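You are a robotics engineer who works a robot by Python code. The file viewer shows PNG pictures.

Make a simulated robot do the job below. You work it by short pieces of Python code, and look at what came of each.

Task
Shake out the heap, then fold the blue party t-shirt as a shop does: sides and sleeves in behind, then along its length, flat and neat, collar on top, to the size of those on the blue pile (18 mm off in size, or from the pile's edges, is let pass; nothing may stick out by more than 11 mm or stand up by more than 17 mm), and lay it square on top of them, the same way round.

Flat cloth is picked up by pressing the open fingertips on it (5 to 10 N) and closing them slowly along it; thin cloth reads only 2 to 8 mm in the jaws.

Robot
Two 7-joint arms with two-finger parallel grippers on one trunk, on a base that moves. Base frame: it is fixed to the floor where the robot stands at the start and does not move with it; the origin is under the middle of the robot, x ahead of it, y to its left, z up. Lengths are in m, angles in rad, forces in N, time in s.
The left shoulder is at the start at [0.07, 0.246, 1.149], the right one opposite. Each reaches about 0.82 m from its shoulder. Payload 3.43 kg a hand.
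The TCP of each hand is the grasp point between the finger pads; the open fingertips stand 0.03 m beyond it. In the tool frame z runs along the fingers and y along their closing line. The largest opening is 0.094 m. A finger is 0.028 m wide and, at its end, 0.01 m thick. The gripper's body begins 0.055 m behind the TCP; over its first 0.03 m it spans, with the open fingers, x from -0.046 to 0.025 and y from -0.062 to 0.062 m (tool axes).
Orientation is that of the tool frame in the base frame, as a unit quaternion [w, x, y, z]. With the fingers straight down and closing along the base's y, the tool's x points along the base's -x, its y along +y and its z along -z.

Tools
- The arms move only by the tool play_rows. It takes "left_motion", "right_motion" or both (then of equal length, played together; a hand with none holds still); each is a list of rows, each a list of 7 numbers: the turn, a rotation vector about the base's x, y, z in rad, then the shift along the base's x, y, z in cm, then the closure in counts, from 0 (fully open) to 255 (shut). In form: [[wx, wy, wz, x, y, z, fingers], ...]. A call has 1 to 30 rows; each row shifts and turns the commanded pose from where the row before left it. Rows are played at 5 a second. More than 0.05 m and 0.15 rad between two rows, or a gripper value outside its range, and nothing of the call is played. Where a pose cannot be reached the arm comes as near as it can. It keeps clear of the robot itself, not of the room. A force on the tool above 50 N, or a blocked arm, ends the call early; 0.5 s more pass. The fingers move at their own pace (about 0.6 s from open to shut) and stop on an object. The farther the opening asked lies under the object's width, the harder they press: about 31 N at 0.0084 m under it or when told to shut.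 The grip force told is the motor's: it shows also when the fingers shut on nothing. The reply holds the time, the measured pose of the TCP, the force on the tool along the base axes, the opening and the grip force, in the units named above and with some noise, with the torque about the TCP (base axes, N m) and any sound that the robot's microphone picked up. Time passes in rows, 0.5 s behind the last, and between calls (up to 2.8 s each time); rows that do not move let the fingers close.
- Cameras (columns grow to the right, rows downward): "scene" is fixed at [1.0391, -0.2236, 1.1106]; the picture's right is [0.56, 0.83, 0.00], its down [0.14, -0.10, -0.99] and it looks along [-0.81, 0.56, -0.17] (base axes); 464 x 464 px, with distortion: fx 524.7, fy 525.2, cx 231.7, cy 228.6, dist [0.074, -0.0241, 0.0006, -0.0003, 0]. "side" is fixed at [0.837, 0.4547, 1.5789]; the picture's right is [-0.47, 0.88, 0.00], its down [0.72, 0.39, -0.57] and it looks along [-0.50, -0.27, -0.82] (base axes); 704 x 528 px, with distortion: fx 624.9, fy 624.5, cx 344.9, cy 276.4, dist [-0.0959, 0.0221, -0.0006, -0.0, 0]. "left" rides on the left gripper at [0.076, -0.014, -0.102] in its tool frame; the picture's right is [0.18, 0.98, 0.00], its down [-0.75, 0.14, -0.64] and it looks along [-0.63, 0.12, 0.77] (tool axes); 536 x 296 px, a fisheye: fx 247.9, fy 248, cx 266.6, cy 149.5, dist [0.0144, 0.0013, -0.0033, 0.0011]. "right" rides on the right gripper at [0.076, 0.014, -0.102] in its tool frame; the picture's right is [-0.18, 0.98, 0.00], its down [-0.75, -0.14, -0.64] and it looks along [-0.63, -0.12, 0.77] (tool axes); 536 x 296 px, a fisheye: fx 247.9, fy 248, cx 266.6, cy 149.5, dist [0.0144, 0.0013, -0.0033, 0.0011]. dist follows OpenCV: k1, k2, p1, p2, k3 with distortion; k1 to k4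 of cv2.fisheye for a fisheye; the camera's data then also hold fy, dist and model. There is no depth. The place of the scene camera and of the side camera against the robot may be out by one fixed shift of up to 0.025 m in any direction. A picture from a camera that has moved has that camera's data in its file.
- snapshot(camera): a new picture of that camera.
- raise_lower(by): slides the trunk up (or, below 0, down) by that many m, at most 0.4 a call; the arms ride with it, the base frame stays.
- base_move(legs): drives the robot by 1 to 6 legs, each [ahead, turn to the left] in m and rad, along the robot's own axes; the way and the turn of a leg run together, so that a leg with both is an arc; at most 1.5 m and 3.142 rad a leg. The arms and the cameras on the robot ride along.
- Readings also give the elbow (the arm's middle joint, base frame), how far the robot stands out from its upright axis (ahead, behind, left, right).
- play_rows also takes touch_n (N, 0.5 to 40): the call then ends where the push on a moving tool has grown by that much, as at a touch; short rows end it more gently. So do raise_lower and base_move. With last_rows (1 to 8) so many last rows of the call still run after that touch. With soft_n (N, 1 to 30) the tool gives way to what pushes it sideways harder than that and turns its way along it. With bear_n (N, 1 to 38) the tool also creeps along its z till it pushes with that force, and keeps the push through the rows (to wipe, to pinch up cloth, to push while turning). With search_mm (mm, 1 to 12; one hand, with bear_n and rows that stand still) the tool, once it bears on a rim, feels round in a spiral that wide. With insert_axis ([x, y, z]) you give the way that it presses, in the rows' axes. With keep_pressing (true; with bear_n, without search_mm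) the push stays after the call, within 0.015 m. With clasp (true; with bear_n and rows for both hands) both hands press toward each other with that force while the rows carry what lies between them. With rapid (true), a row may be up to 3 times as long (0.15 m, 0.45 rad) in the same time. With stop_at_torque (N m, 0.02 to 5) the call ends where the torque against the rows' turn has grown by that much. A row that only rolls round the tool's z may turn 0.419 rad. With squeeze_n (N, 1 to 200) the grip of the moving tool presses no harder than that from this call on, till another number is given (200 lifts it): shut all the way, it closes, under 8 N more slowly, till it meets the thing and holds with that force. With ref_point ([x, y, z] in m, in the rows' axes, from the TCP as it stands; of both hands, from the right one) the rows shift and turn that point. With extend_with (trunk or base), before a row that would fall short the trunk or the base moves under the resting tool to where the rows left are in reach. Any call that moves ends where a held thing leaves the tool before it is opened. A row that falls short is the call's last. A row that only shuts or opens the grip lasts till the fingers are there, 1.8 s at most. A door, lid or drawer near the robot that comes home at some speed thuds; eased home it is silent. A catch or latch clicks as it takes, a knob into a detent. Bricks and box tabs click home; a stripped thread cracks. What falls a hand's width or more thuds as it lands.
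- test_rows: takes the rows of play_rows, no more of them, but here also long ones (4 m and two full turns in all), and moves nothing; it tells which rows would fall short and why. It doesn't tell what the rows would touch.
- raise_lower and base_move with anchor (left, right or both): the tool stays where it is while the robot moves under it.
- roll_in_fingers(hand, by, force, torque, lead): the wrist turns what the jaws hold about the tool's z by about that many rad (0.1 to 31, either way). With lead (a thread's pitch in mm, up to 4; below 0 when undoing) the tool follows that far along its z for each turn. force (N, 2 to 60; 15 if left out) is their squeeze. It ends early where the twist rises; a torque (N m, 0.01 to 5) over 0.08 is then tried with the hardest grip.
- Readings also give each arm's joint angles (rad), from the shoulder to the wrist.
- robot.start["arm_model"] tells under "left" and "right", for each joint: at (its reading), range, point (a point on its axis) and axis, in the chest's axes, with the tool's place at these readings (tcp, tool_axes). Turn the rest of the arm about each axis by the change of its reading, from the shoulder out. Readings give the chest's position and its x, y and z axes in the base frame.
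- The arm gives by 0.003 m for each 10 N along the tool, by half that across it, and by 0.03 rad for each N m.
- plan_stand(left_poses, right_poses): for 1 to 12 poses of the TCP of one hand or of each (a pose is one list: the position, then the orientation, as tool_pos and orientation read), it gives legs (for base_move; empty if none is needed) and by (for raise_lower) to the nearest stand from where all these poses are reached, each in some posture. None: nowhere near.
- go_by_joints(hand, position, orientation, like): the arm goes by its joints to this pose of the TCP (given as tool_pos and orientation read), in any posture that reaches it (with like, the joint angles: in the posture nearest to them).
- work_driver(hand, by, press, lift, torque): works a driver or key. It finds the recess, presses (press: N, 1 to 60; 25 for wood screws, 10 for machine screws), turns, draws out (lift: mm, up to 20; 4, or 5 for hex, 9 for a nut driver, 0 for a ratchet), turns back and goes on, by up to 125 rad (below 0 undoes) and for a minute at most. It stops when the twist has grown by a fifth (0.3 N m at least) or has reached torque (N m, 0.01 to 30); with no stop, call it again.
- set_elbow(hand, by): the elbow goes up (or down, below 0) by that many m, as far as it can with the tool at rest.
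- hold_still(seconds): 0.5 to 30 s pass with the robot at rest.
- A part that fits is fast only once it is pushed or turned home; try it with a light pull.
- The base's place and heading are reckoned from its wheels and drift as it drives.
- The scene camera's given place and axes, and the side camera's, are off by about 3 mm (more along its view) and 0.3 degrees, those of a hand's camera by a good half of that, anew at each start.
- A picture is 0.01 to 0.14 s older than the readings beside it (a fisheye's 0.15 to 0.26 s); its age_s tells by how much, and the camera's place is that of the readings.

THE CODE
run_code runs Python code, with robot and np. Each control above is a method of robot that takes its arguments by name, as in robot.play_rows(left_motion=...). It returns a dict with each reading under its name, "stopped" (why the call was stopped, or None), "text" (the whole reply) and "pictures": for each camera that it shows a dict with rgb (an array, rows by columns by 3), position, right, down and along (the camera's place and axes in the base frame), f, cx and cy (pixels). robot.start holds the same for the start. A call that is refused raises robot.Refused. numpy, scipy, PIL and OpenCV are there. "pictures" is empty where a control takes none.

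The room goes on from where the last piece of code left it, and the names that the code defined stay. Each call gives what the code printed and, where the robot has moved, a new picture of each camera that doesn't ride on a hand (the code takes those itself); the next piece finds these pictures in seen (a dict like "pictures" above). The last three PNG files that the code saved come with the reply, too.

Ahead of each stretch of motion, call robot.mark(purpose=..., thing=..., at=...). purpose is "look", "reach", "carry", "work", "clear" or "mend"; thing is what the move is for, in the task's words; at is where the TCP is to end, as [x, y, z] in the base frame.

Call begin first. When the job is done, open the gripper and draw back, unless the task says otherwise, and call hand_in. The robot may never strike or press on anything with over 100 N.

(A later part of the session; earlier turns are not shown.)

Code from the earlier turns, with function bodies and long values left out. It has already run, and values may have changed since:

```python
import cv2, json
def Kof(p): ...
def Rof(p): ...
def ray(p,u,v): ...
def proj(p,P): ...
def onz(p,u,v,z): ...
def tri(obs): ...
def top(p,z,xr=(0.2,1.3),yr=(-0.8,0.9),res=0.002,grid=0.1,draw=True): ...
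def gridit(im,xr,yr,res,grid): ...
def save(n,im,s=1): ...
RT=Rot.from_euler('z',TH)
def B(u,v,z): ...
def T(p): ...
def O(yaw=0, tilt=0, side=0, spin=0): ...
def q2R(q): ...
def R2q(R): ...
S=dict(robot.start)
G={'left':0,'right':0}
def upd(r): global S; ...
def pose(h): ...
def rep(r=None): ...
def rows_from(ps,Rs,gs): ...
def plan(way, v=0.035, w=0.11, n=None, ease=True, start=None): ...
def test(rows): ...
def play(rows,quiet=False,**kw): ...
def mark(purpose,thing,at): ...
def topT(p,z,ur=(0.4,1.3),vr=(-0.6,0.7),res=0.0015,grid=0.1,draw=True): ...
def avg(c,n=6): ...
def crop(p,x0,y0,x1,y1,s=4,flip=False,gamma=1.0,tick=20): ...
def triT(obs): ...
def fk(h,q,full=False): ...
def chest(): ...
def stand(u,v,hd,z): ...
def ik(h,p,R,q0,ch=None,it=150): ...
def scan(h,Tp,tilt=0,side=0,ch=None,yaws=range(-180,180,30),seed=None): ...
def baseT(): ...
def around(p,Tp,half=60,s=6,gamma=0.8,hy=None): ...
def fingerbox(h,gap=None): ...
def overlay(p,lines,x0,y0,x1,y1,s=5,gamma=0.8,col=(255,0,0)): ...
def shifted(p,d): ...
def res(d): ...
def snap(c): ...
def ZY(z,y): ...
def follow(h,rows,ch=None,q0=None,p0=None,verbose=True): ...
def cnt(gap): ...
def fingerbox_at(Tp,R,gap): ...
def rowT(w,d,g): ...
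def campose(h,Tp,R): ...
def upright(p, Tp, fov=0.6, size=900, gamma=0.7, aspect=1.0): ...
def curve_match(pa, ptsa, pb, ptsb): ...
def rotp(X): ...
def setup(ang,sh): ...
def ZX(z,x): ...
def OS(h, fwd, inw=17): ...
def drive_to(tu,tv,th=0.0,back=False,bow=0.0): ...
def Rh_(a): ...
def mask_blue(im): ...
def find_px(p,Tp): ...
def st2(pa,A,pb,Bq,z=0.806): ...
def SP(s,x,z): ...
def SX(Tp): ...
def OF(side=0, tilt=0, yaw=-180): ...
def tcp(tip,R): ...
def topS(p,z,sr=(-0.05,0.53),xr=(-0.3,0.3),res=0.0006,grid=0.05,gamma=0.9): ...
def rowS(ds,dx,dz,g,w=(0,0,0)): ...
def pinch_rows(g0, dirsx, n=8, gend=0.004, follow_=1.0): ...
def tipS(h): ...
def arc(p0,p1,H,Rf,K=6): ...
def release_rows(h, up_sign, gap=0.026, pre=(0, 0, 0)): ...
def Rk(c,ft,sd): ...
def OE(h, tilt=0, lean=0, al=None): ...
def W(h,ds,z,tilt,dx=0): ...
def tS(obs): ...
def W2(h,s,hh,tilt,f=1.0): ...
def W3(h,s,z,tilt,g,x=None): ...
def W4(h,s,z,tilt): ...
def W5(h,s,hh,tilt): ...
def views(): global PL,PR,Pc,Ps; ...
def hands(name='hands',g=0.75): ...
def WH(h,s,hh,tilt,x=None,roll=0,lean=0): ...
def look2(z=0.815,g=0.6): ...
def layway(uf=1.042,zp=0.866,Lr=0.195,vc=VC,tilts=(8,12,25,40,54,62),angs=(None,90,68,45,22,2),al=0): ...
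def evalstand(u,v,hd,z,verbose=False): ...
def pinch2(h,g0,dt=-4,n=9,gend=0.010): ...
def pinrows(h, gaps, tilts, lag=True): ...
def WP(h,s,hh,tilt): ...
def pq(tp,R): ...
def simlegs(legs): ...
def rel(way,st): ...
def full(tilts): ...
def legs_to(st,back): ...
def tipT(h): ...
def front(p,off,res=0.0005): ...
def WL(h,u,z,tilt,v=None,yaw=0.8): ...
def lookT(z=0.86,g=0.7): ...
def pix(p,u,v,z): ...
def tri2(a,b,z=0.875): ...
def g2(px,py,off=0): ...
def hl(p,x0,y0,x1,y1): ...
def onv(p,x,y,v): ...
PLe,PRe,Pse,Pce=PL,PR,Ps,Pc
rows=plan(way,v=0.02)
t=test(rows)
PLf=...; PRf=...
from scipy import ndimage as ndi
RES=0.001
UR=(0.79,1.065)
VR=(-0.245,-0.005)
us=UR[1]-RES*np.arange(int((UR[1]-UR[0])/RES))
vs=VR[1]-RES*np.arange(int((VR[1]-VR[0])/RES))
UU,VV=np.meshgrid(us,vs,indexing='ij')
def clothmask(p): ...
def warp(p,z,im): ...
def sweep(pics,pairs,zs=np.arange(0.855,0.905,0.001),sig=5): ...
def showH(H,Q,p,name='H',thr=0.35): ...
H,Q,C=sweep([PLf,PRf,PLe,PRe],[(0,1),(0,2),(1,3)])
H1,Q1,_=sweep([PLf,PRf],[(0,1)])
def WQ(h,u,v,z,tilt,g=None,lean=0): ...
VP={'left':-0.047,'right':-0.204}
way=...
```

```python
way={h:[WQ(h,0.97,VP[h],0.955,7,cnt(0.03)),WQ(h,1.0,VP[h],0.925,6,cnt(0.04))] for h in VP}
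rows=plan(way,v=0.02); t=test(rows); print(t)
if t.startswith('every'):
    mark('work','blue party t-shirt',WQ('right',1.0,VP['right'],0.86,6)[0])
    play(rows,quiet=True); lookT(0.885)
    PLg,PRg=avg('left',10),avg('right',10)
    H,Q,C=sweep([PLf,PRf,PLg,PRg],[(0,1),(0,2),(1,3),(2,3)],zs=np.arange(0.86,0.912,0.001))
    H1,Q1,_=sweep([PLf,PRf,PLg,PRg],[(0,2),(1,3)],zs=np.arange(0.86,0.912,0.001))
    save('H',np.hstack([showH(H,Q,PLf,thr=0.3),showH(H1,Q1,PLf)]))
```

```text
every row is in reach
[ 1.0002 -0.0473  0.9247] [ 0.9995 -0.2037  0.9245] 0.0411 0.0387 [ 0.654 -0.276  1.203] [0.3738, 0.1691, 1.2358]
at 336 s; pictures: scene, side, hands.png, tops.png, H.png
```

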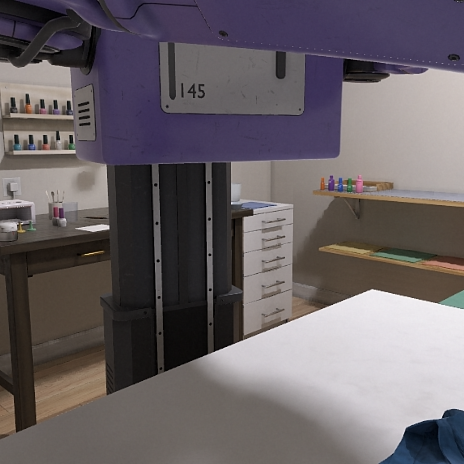

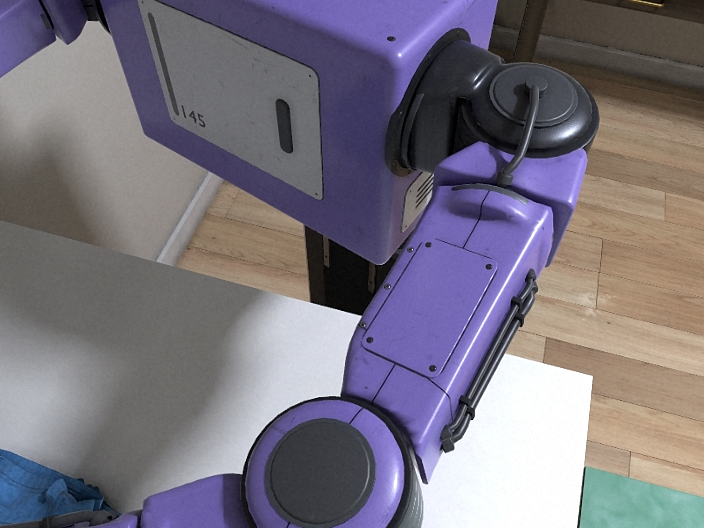

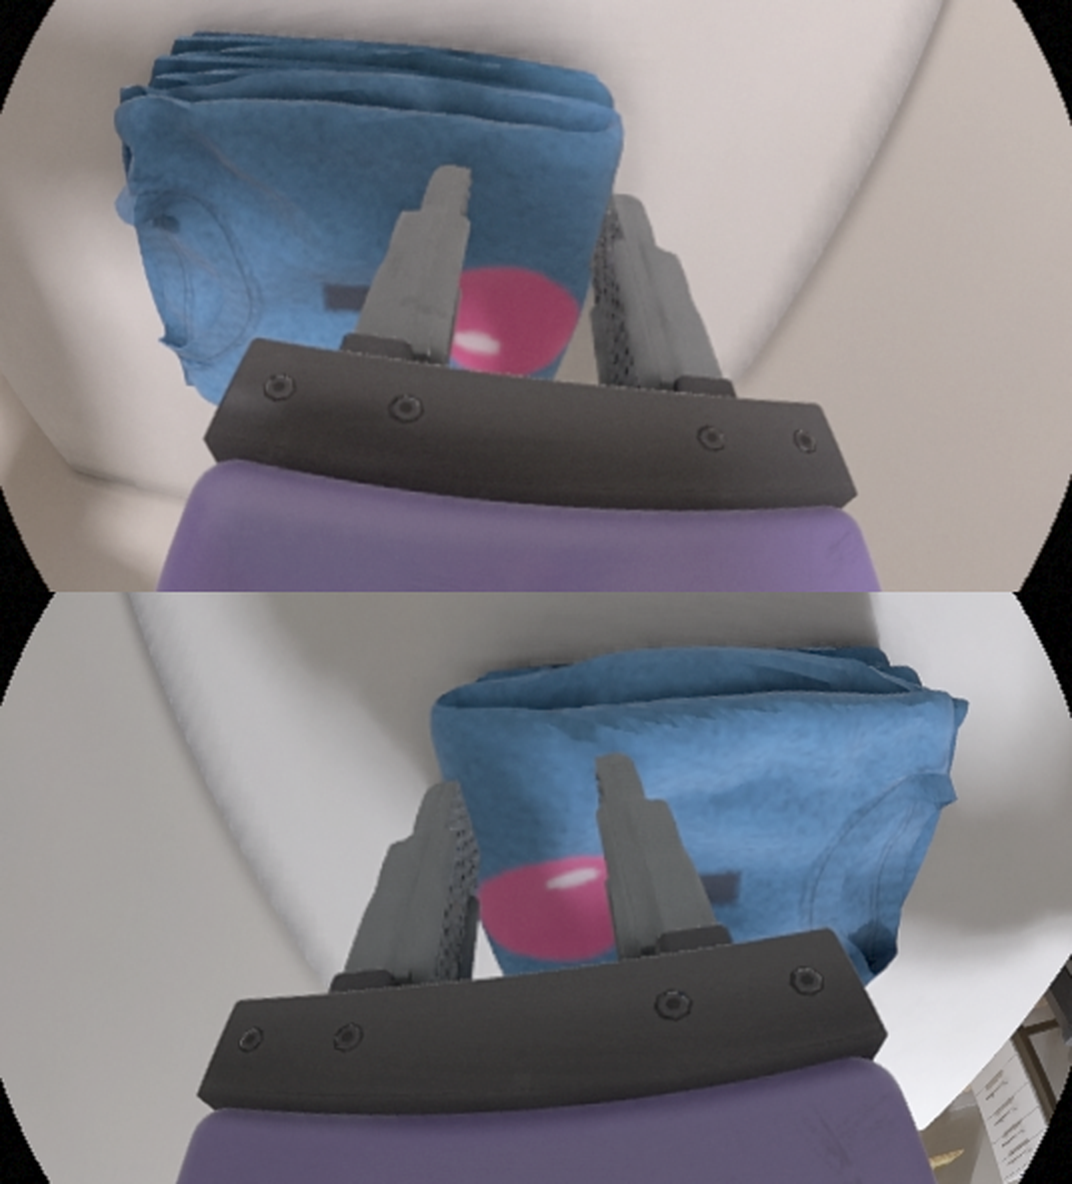

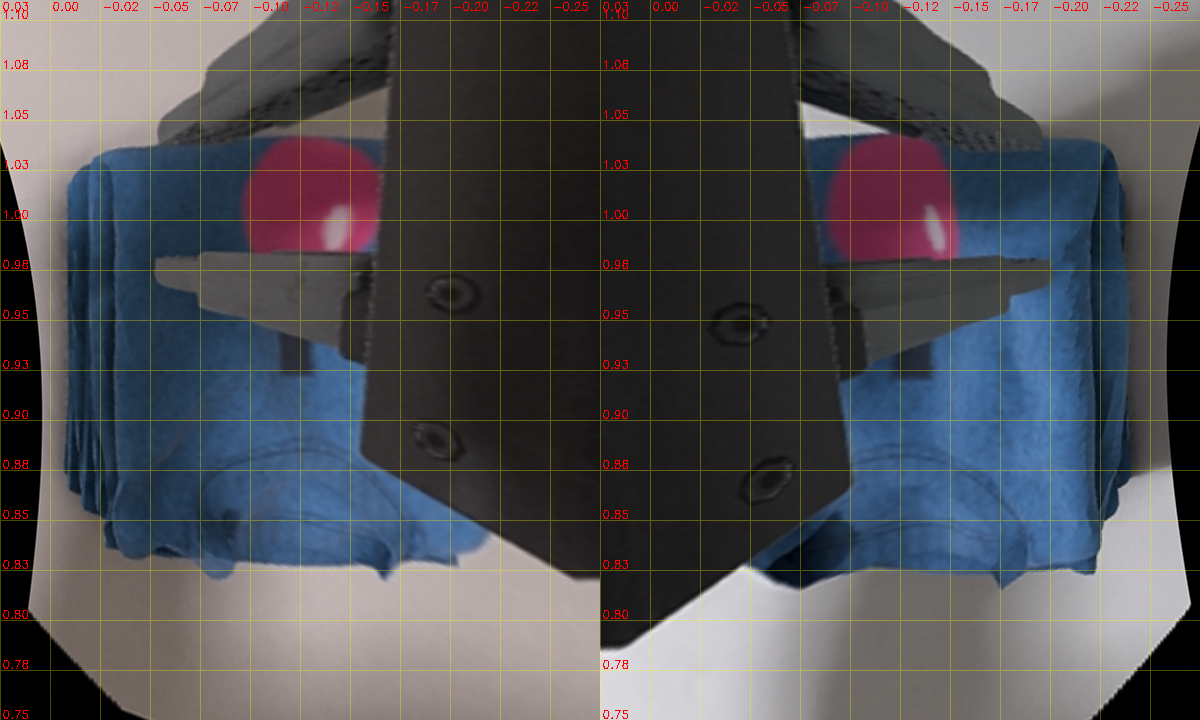

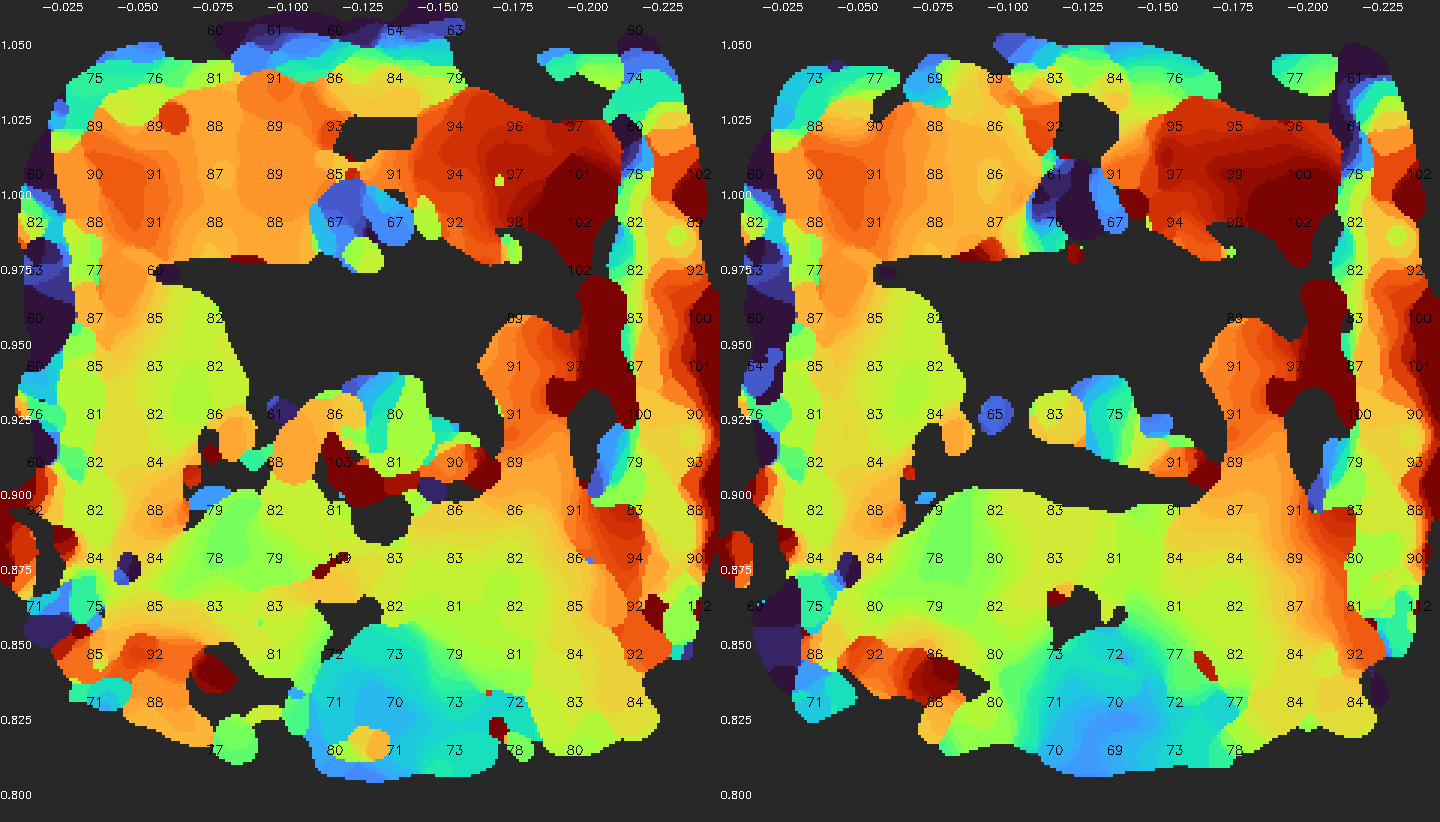

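```python
way={h:[WQ(h,1.0,VP[h],0.858,6,cnt(0.04))] for h in VP}
rows=plan(way,v=0.01); 
for h in rows: rows[h]+=[[0,0,0,0,0,0,cnt(0.04)]]*3
f0={h:np.array(S[h+'_force']) for h in VP}
t=test(rows); print(t)
if t.startswith('every'):
    play(rows,quiet=True,touch_n=6); lookT(0.865)
    print({h:np.array(S[h+'_force'])-f0[h] for h in VP})
```

```text
every row is in reach
STOPPED stopped in row 9 (right hand): the force on the tool changed by as much as was asked; the commanded pose now lies on the row's line, as far along as the tool got
[ 0.9993 -0.048   0.8732] [ 0.9999 -0.204   0.8742] 0.0397 0.0408 [ 0.656 -0.258  1.175] [0.3727, 0.1693, 1.2347]
{'left': array([-1.3,  0. ,  3.1]), 'right': array([0.8, 0.3, 3.5])}
at 341 s; pictures: scene, side, hands.png, tops.png
```

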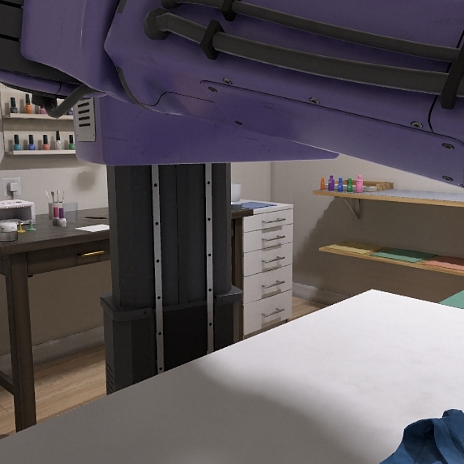

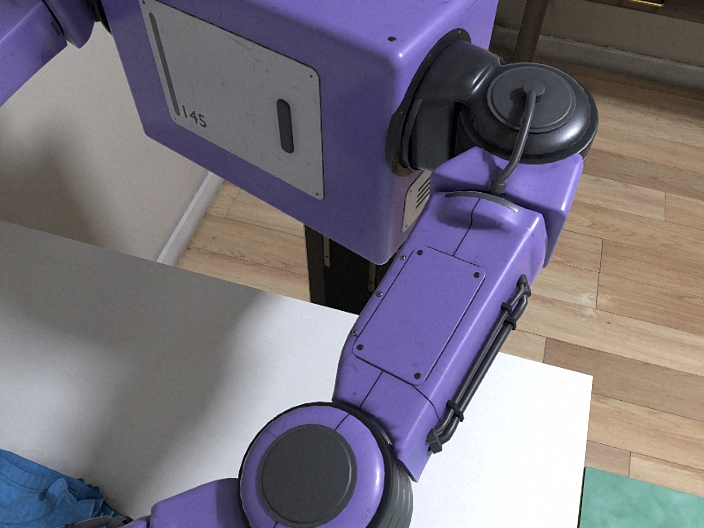

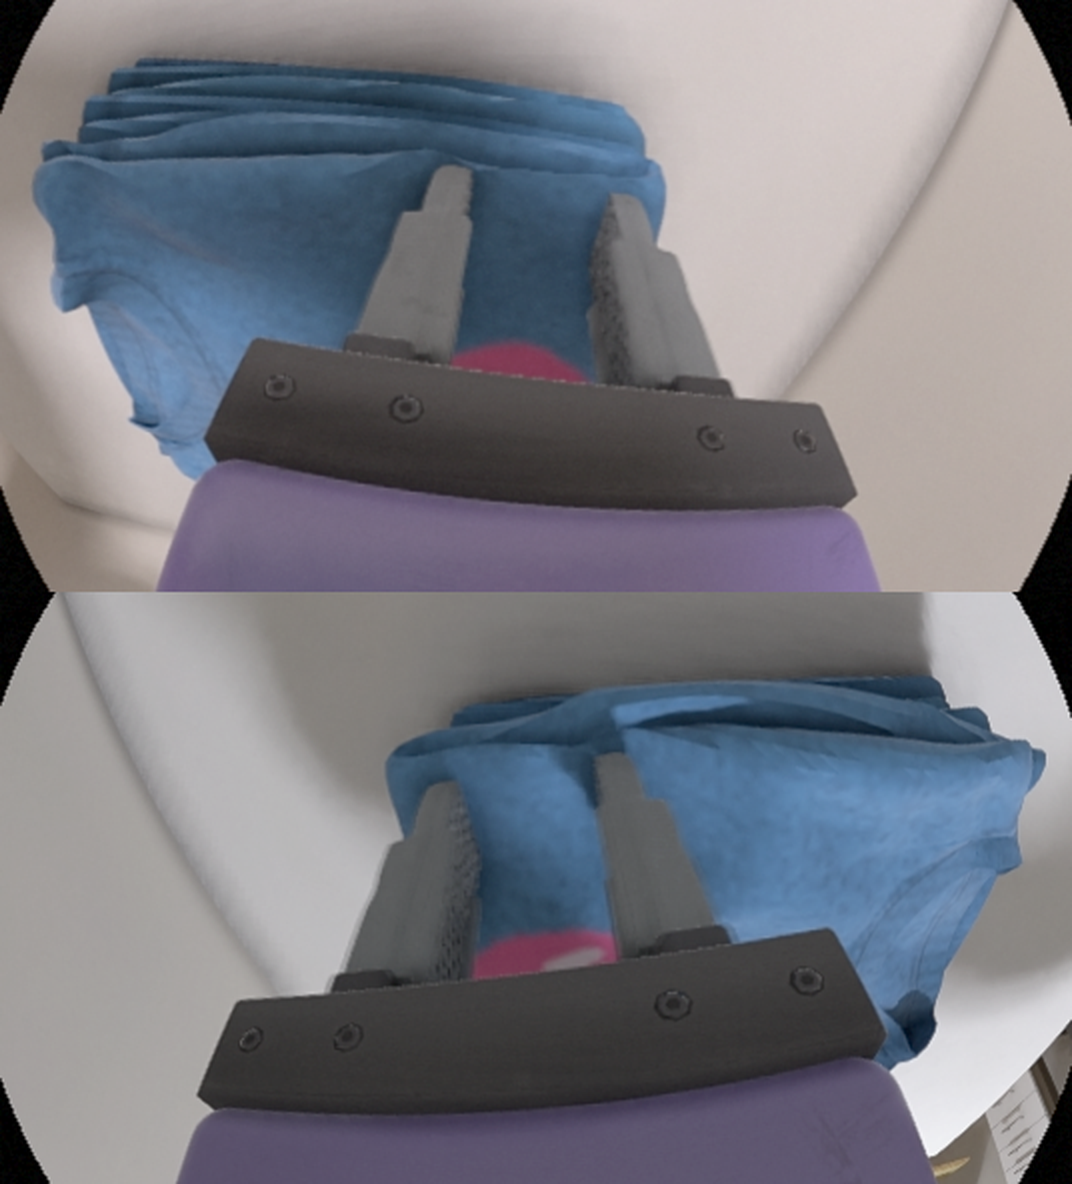

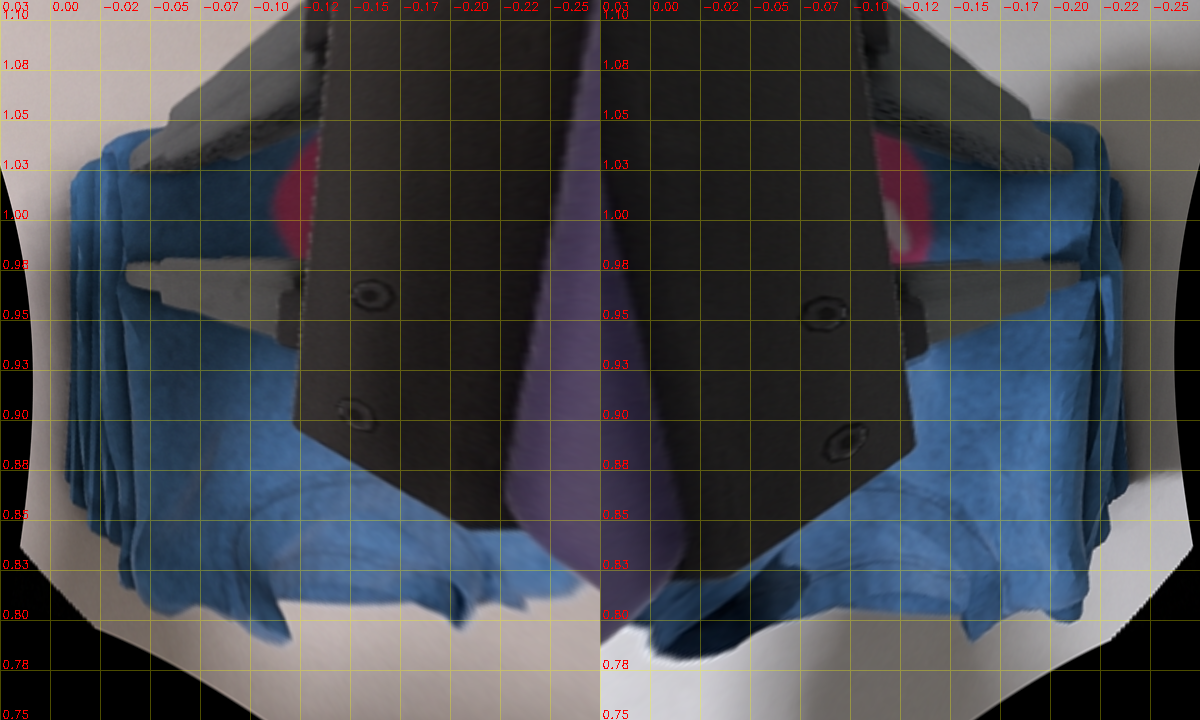

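```python
ok=None
for tl in (0,1.5,3):
    way={h:[WQ(h,1.0,VP[h],tipT(h)[2]-0.0015,tl,cnt(0.04))] for h in VP}
    rows=plan(way,n=3)
    for h in rows: rows[h]+=[[0,0,0,0,0,0,cnt(0.04)]]*6
    t=test(rows); print(tl,t[:200])
    if t.startswith('every'): ok=rows; break
if ok:
    play(ok,quiet=True,bear_n=12); print(tipT('left'),tipT('right'),{h:np.array(S[h+'_force'])-f0[h] for h in VP},S['left_torque'],S['right_torque'])
    way={h:[WQ(h,0.998,VP[h],0.905,4,cnt(0.04)),WQ(h,0.975,VP[h],0.935,4,cnt(0.04))] for h in VP}
    rows=plan(way,v=0.015); t=test(rows); print(t)
    if t.startswith('every'):
        play(rows,quiet=True); lookT(0.885); PLh,PRh=avg('left',10),avg('right',10)
```

```text
0 every row is in reach
[ 0.9996 -0.0471  0.8697] [ 0.9993 -0.2039  0.8716] {'left': array([-0.2, -0.7,  7.9]), 'right': array([1.4, 0.7, 5.7])} [-0.01, -0.05, 0.08] [0.09, -0.02, 0.04]
every row is in reach
[ 0.9763 -0.046   0.9309] [ 0.976  -0.2043  0.9306] 0.0397 0.0407 [ 0.645 -0.297  1.209] [0.3738, 0.1692, 1.2334]
at 344 s; pictures: scene, side, hands.png, tops.png
```

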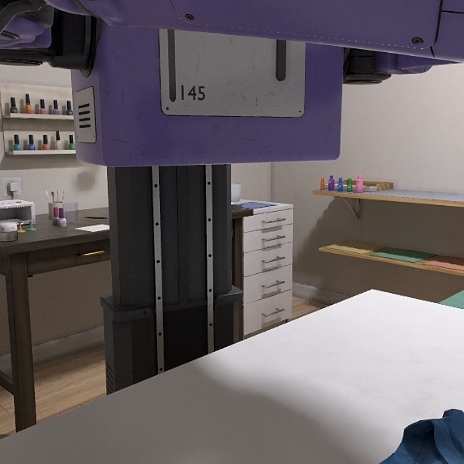

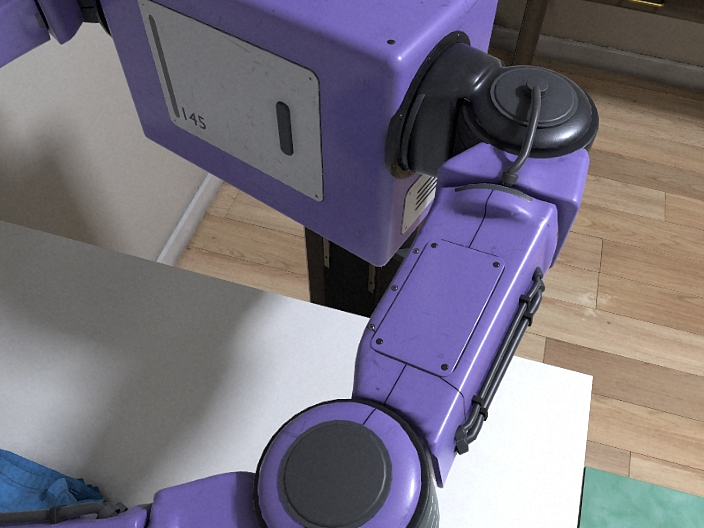

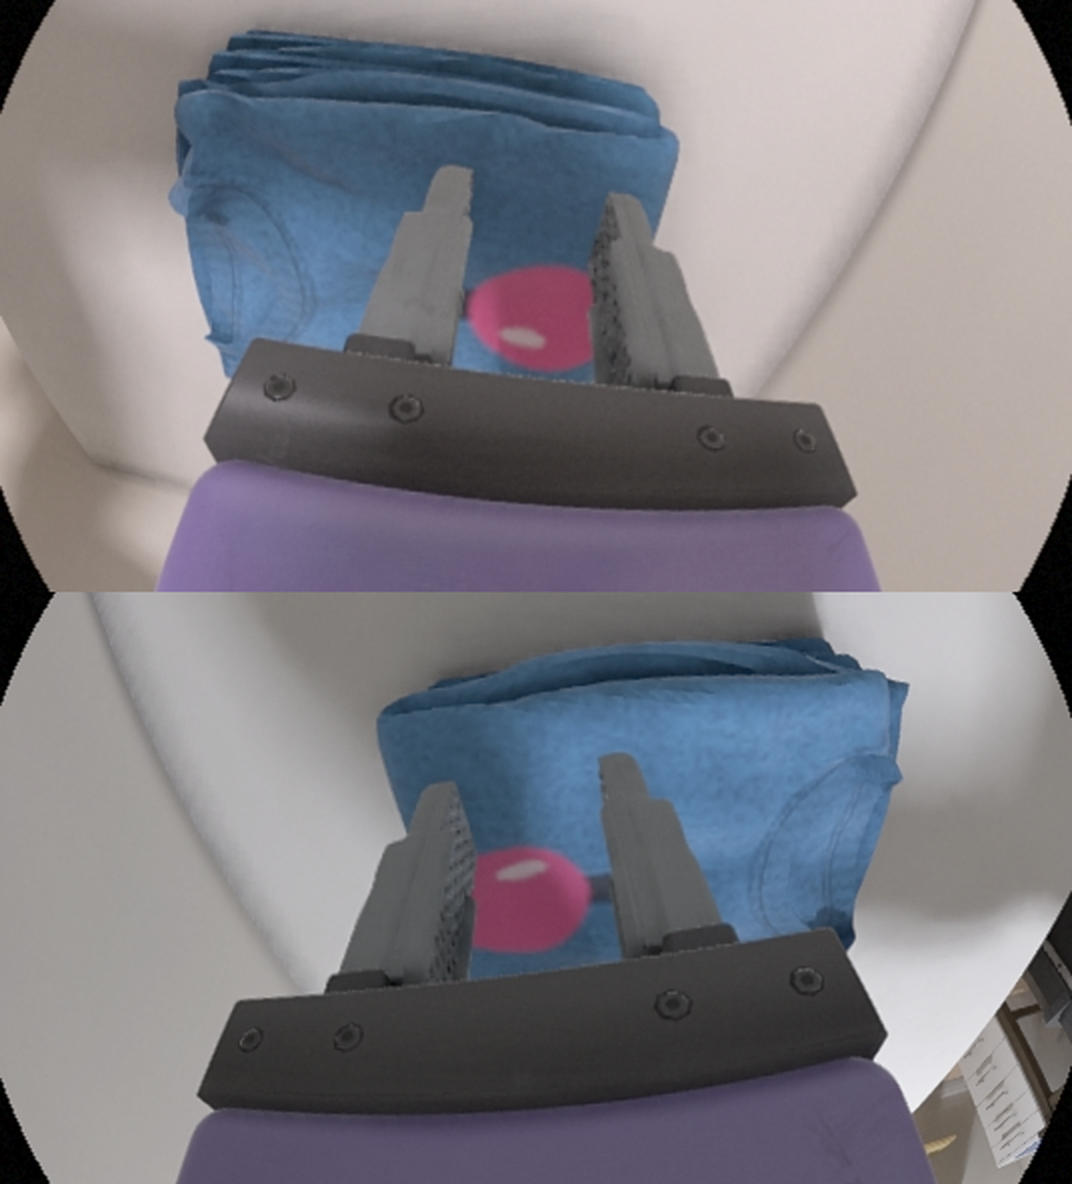

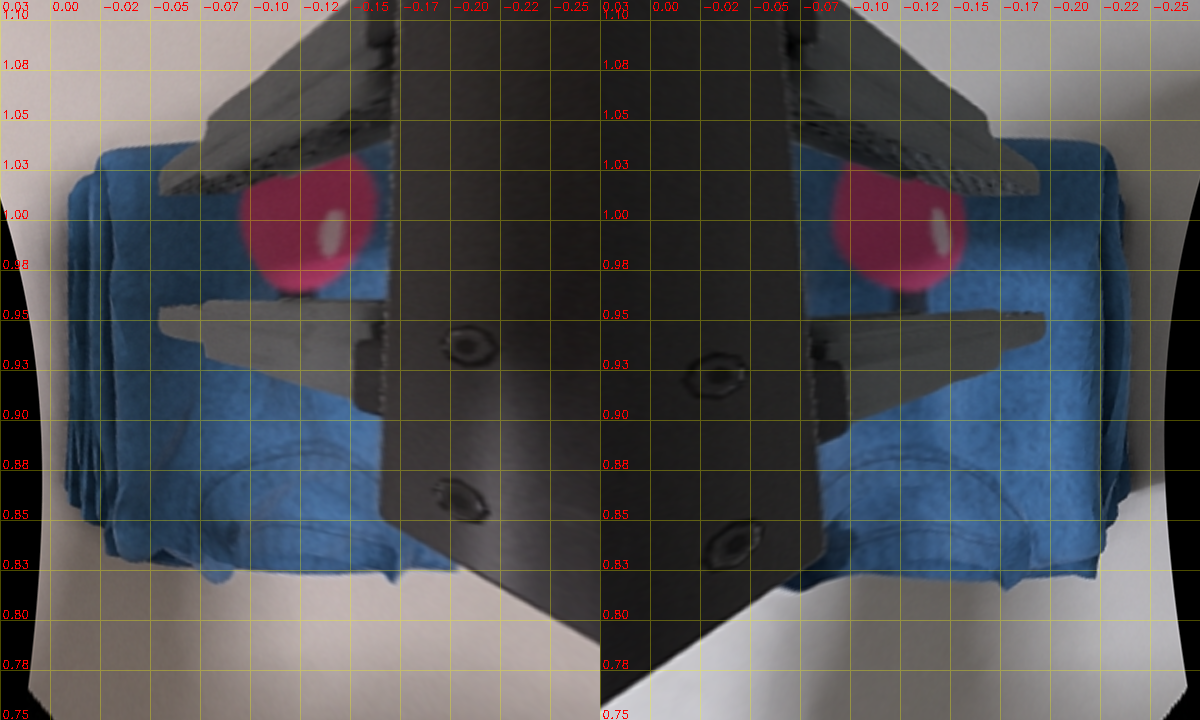

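```python
g=cnt(0.036)
way={'left':[WQ('left',0.925,-0.046,0.915,2,cnt(0.04)),WQ('left',0.912,-0.046,0.885,0,cnt(0.04)),WQ('left',0.912,-0.046,0.8705,0,cnt(0.04))],
     'right':[WQ('right',0.955,-0.250,0.915,2,g),WQ('right',0.942,-0.260,0.882,0,g),WQ('right',0.942,-0.257,0.8655,0,g)]}
rows=plan(way,v=0.016)
st={h:(B(*way[h][-1][0]),way[h][-1][1]) for h in way}
G0_=dict(G); G['right']=g
r2=plan({'left':[way['left'][-1]],'right':[WQ('right',0.942,-0.234,0.870,0,g)]},n=6,start=st); G.update(G0_)
rows={h:rows[h]+r2[h] for h in rows}
t=test(rows); print(len(rows['left']),t)
if t.startswith('every'):
    mark('work','blue party t-shirt',WQ('right',0.942,-0.234,0.870,0)[0])
    f0={h:np.array(S[h+'_force']) for h in VP}
    play(rows,quiet=True); lookT(0.872); print({h:np.array(S[h+'_force'])-f0[h] for h in VP})
```

```text
15 every row is in reach
[ 0.9119 -0.0465  0.8716] [ 0.9418 -0.2344  0.8702] 0.0396 0.0347 [ 0.63  -0.316  1.184] [0.3733, 0.1691, 1.2358]
{'left': array([-0.3, -0.5,  3.9]), 'right': array([ 0.3, -0.7,  1.1])}
at 348 s; pictures: scene, side, hands.png, tops.png
```

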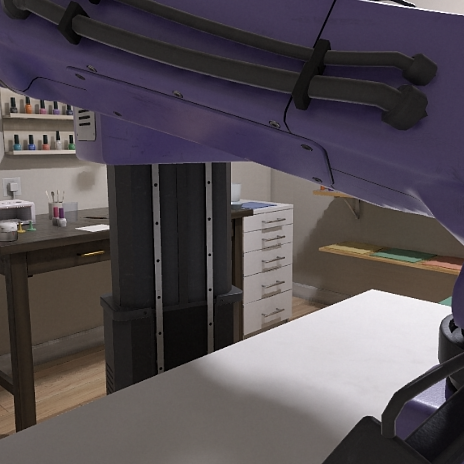

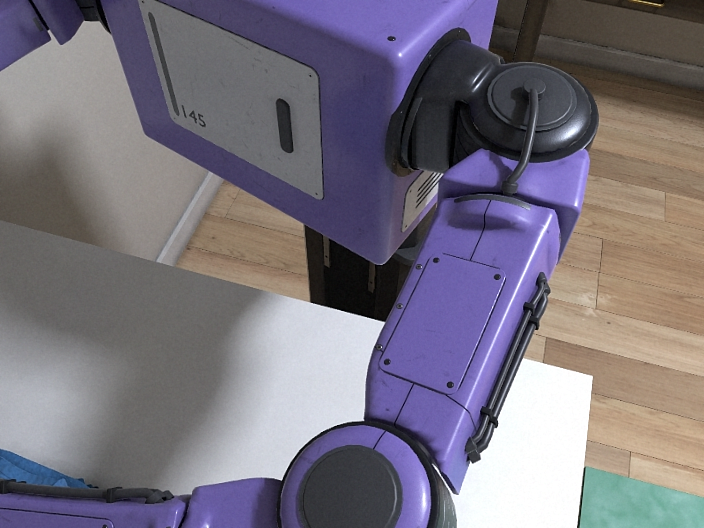

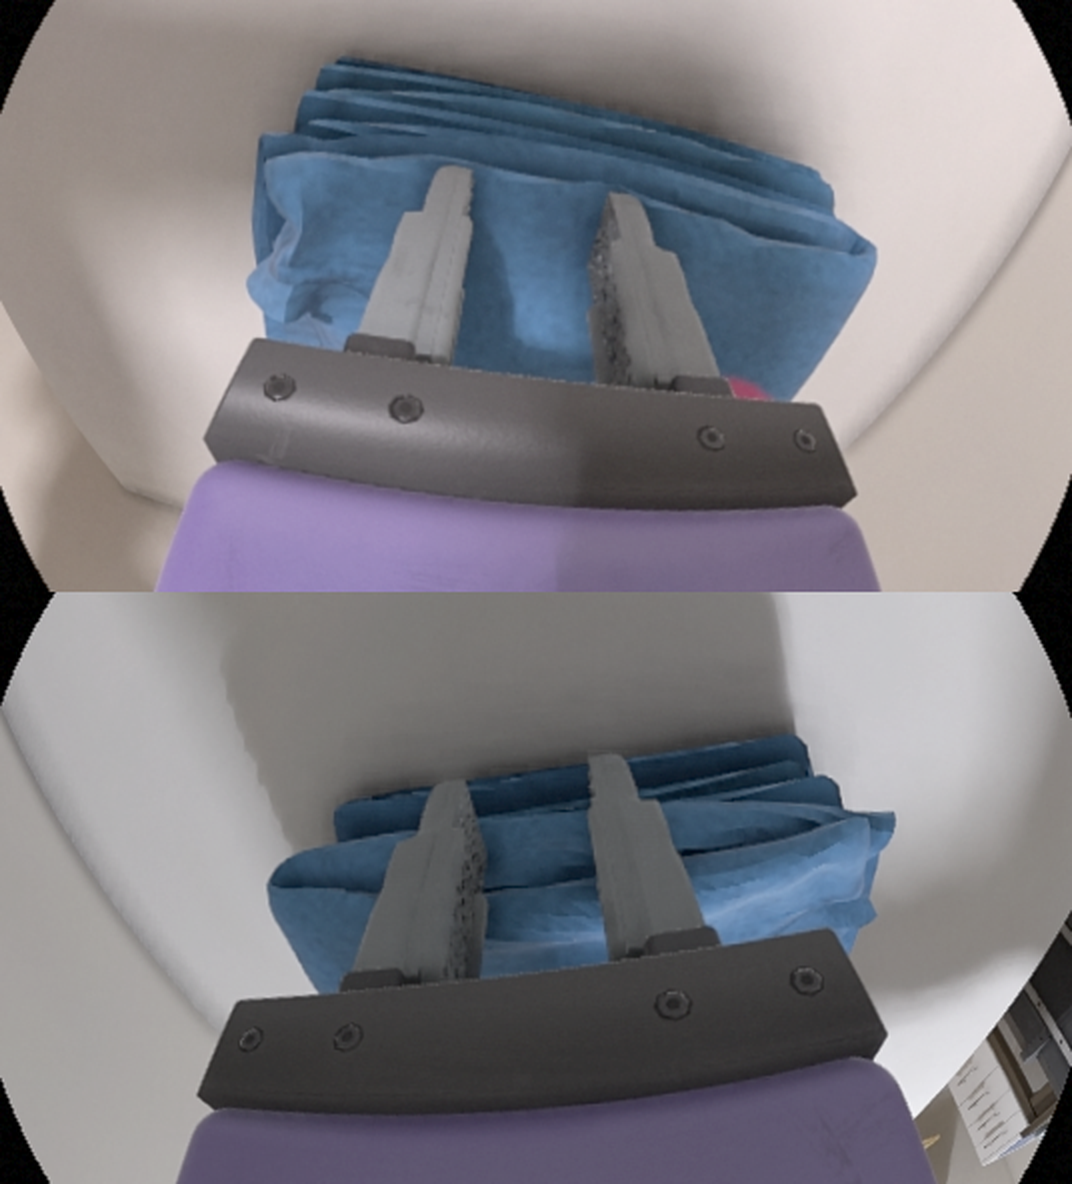

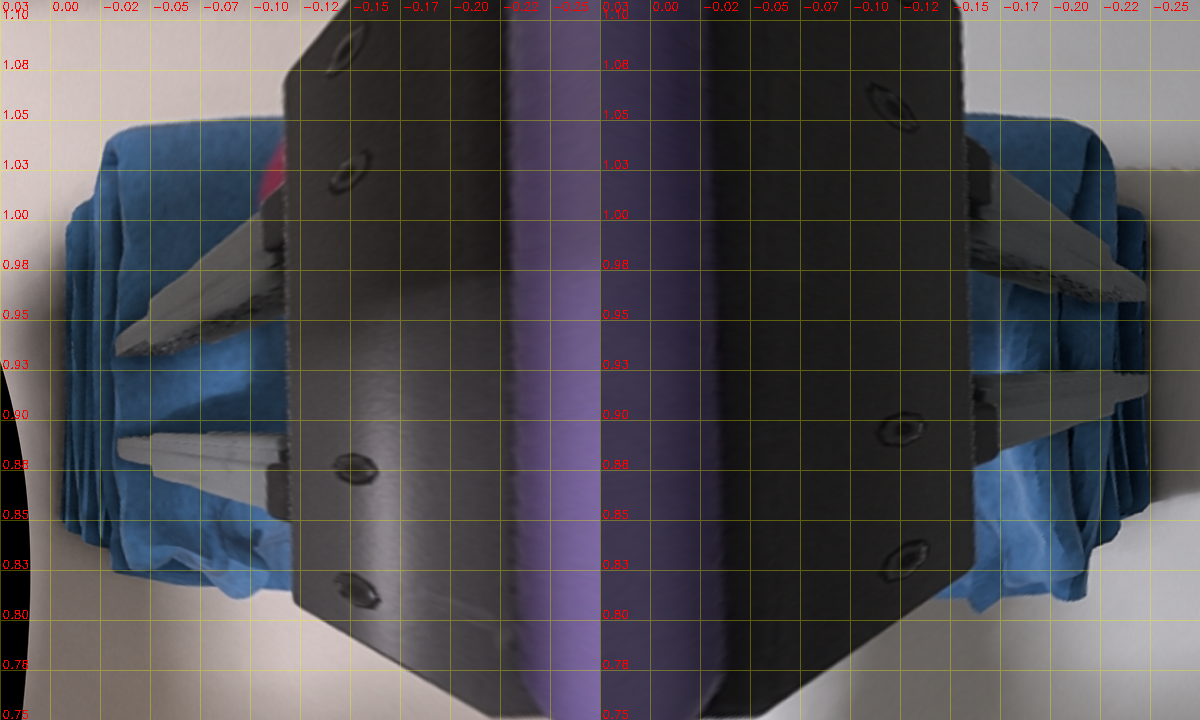

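```python
g=cnt(0.04)
way={'right':[WQ('right',0.940,-0.236,0.912,0,g),WQ('right',0.928,-0.214,0.918,0,g),WQ('right',0.922,-0.207,0.898,0,g),WQ('right',0.922,-0.207,0.874,0,g)]}
rows=plan(way,v=0.014)
t=test(rows); print(len(rows['right']),t)
if t.startswith('every'):
    mark('work','blue party t-shirt',WQ('right',0.922,-0.207,0.871,0)[0])
    play(rows,quiet=True)
    play({h:[[0,0,0,0,0,0,g]]*7 for h in VP},quiet=True,bear_n=12)
    lookT(0.872); print({h:np.array(S[h+'_force'])-f0[h] for h in VP})
```

```text
10 every row is in reach
[ 0.9115 -0.0464  0.8696] [ 0.9219 -0.2061  0.8698] 0.0396 0.0394 [ 0.624 -0.326  1.186] [0.3709, 0.1697, 1.2359]
{'left': array([ 0.6,  0.4, 12.2]), 'right': array([ 0.4, -1.9, 12.9])}
at 352 s; pictures: scene, side, hands.png, tops.png
```

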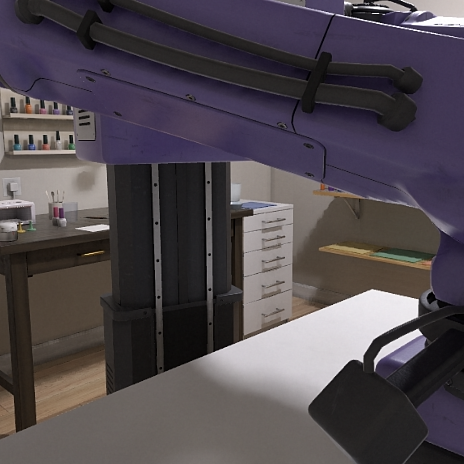

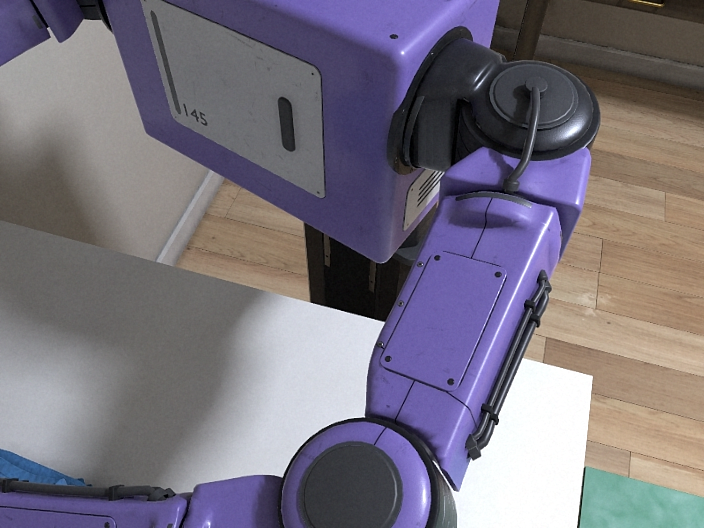

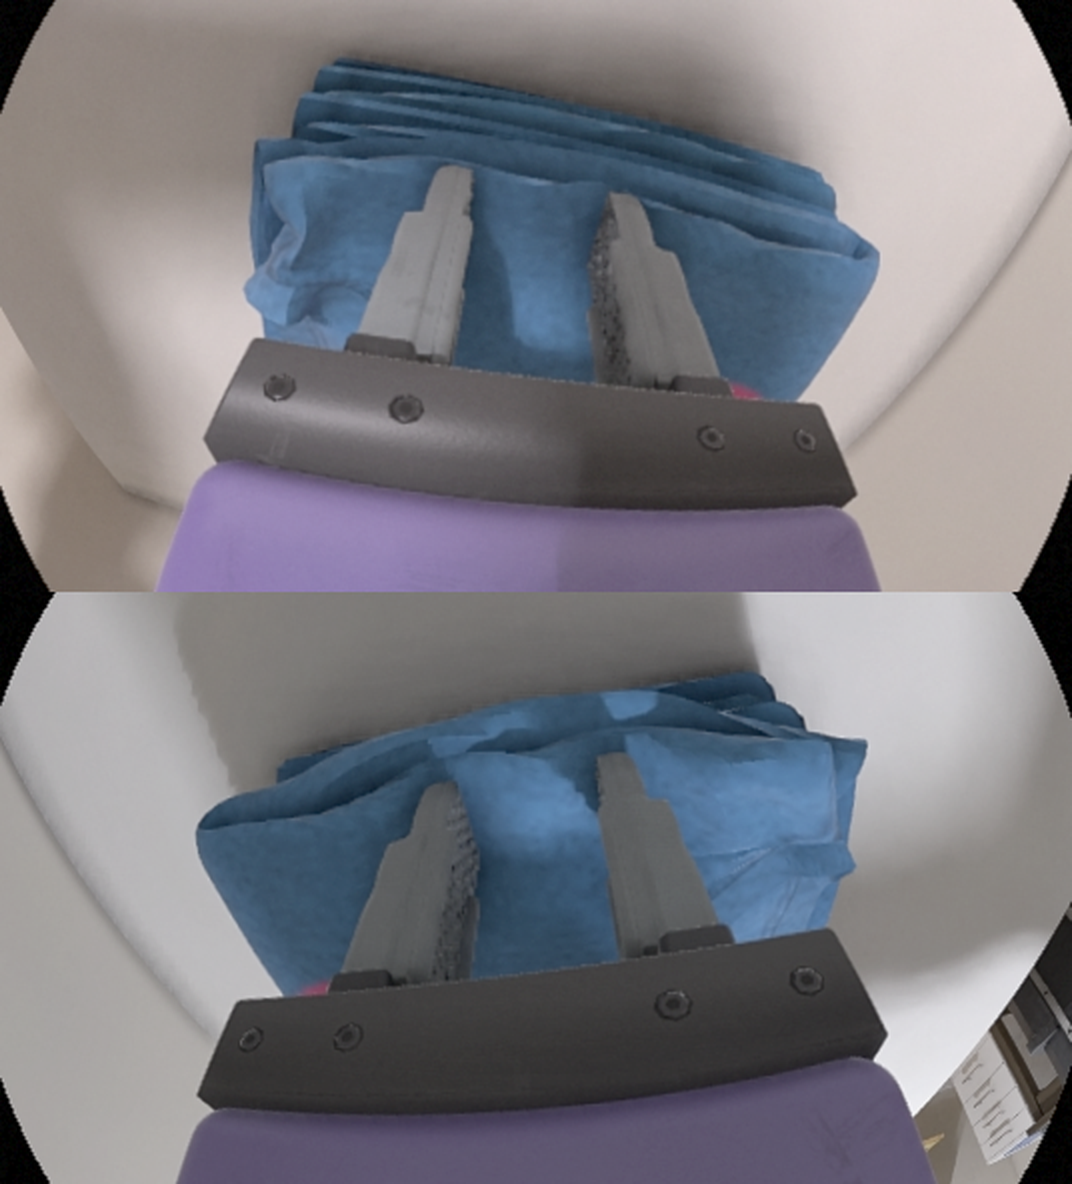

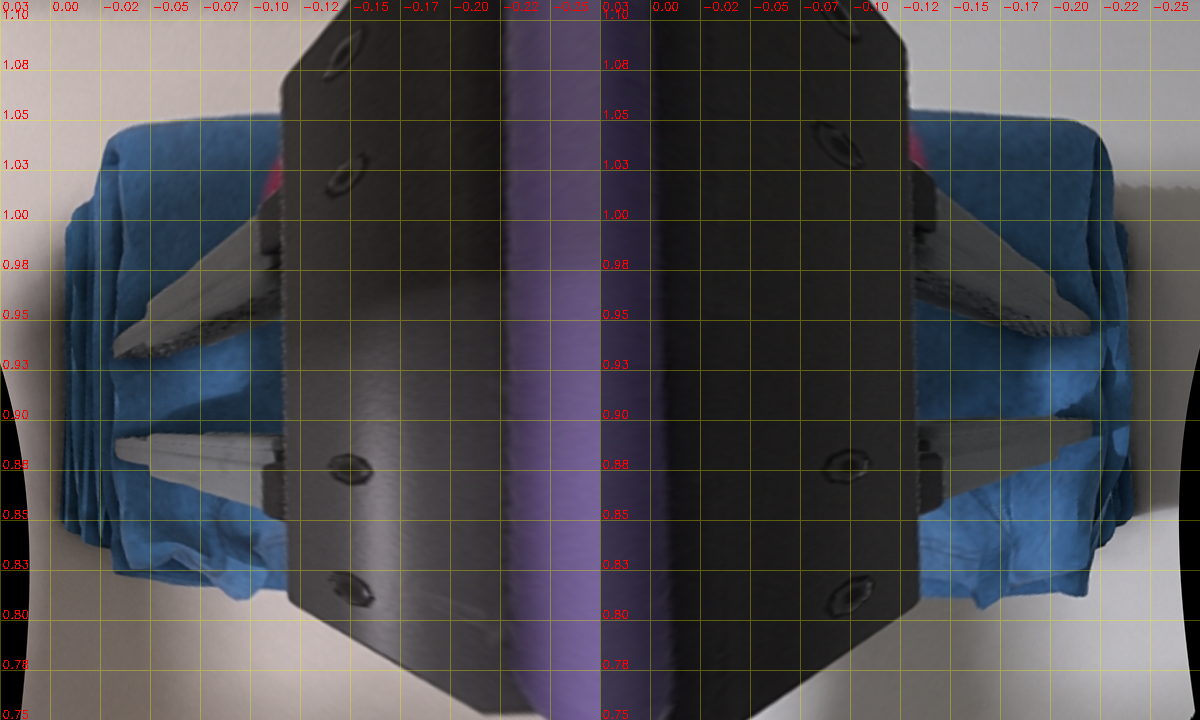

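```python
g=cnt(0.04)
way={h:[WQ(h,tipT(h)[0],tipT(h)[1],0.905,0,g),WQ(h,0.905,VP[h]+(-0.004 if h=='left' else 0.004),0.945,2,cnt(0.02))] for h in VP}
rows=plan(way,v=0.016); t=test(rows); print(t)
mark('reach','blue party t-shirt',WQ('left',0.85,-0.055,0.90,0)[0])
play(rows,quiet=True); PLi,PRi=avg('left',10),avg('right',10)
way={h:[WQ(h,0.855,VP[h]+(-0.008 if h=='left' else 0.004),0.935,4,250)] for h in VP}
rows=plan(way,v=0.016); t=test(rows); print(t)
play(rows,quiet=True); robot.snapshot(camera='left'); lookT(0.875); PLj,PRj=avg('left',10),avg('right',10)
H,Q,C=sweep([PLi,PRi,PLj,PRj],[(0,1),(0,2),(1,3),(2,3)],zs=np.arange(0.86,0.912,0.001))
save('H',np.hstack([showH(H,Q,PLf,thr=0.3),cv2.resize(topT(PRi,0.872,UR,VR,0.001/3,0.025),(720,len(us)*3))]))
```

```text
every row is in reach
every row is in reach
[ 0.8551 -0.0552  0.9353] [ 0.8544 -0.1997  0.9351] 0.001 0.0013 [ 0.57  -0.39   1.225] [0.3735, 0.1689, 1.2377]
at 356 s; pictures: scene, side, hands.png, tops.png, H.png
```

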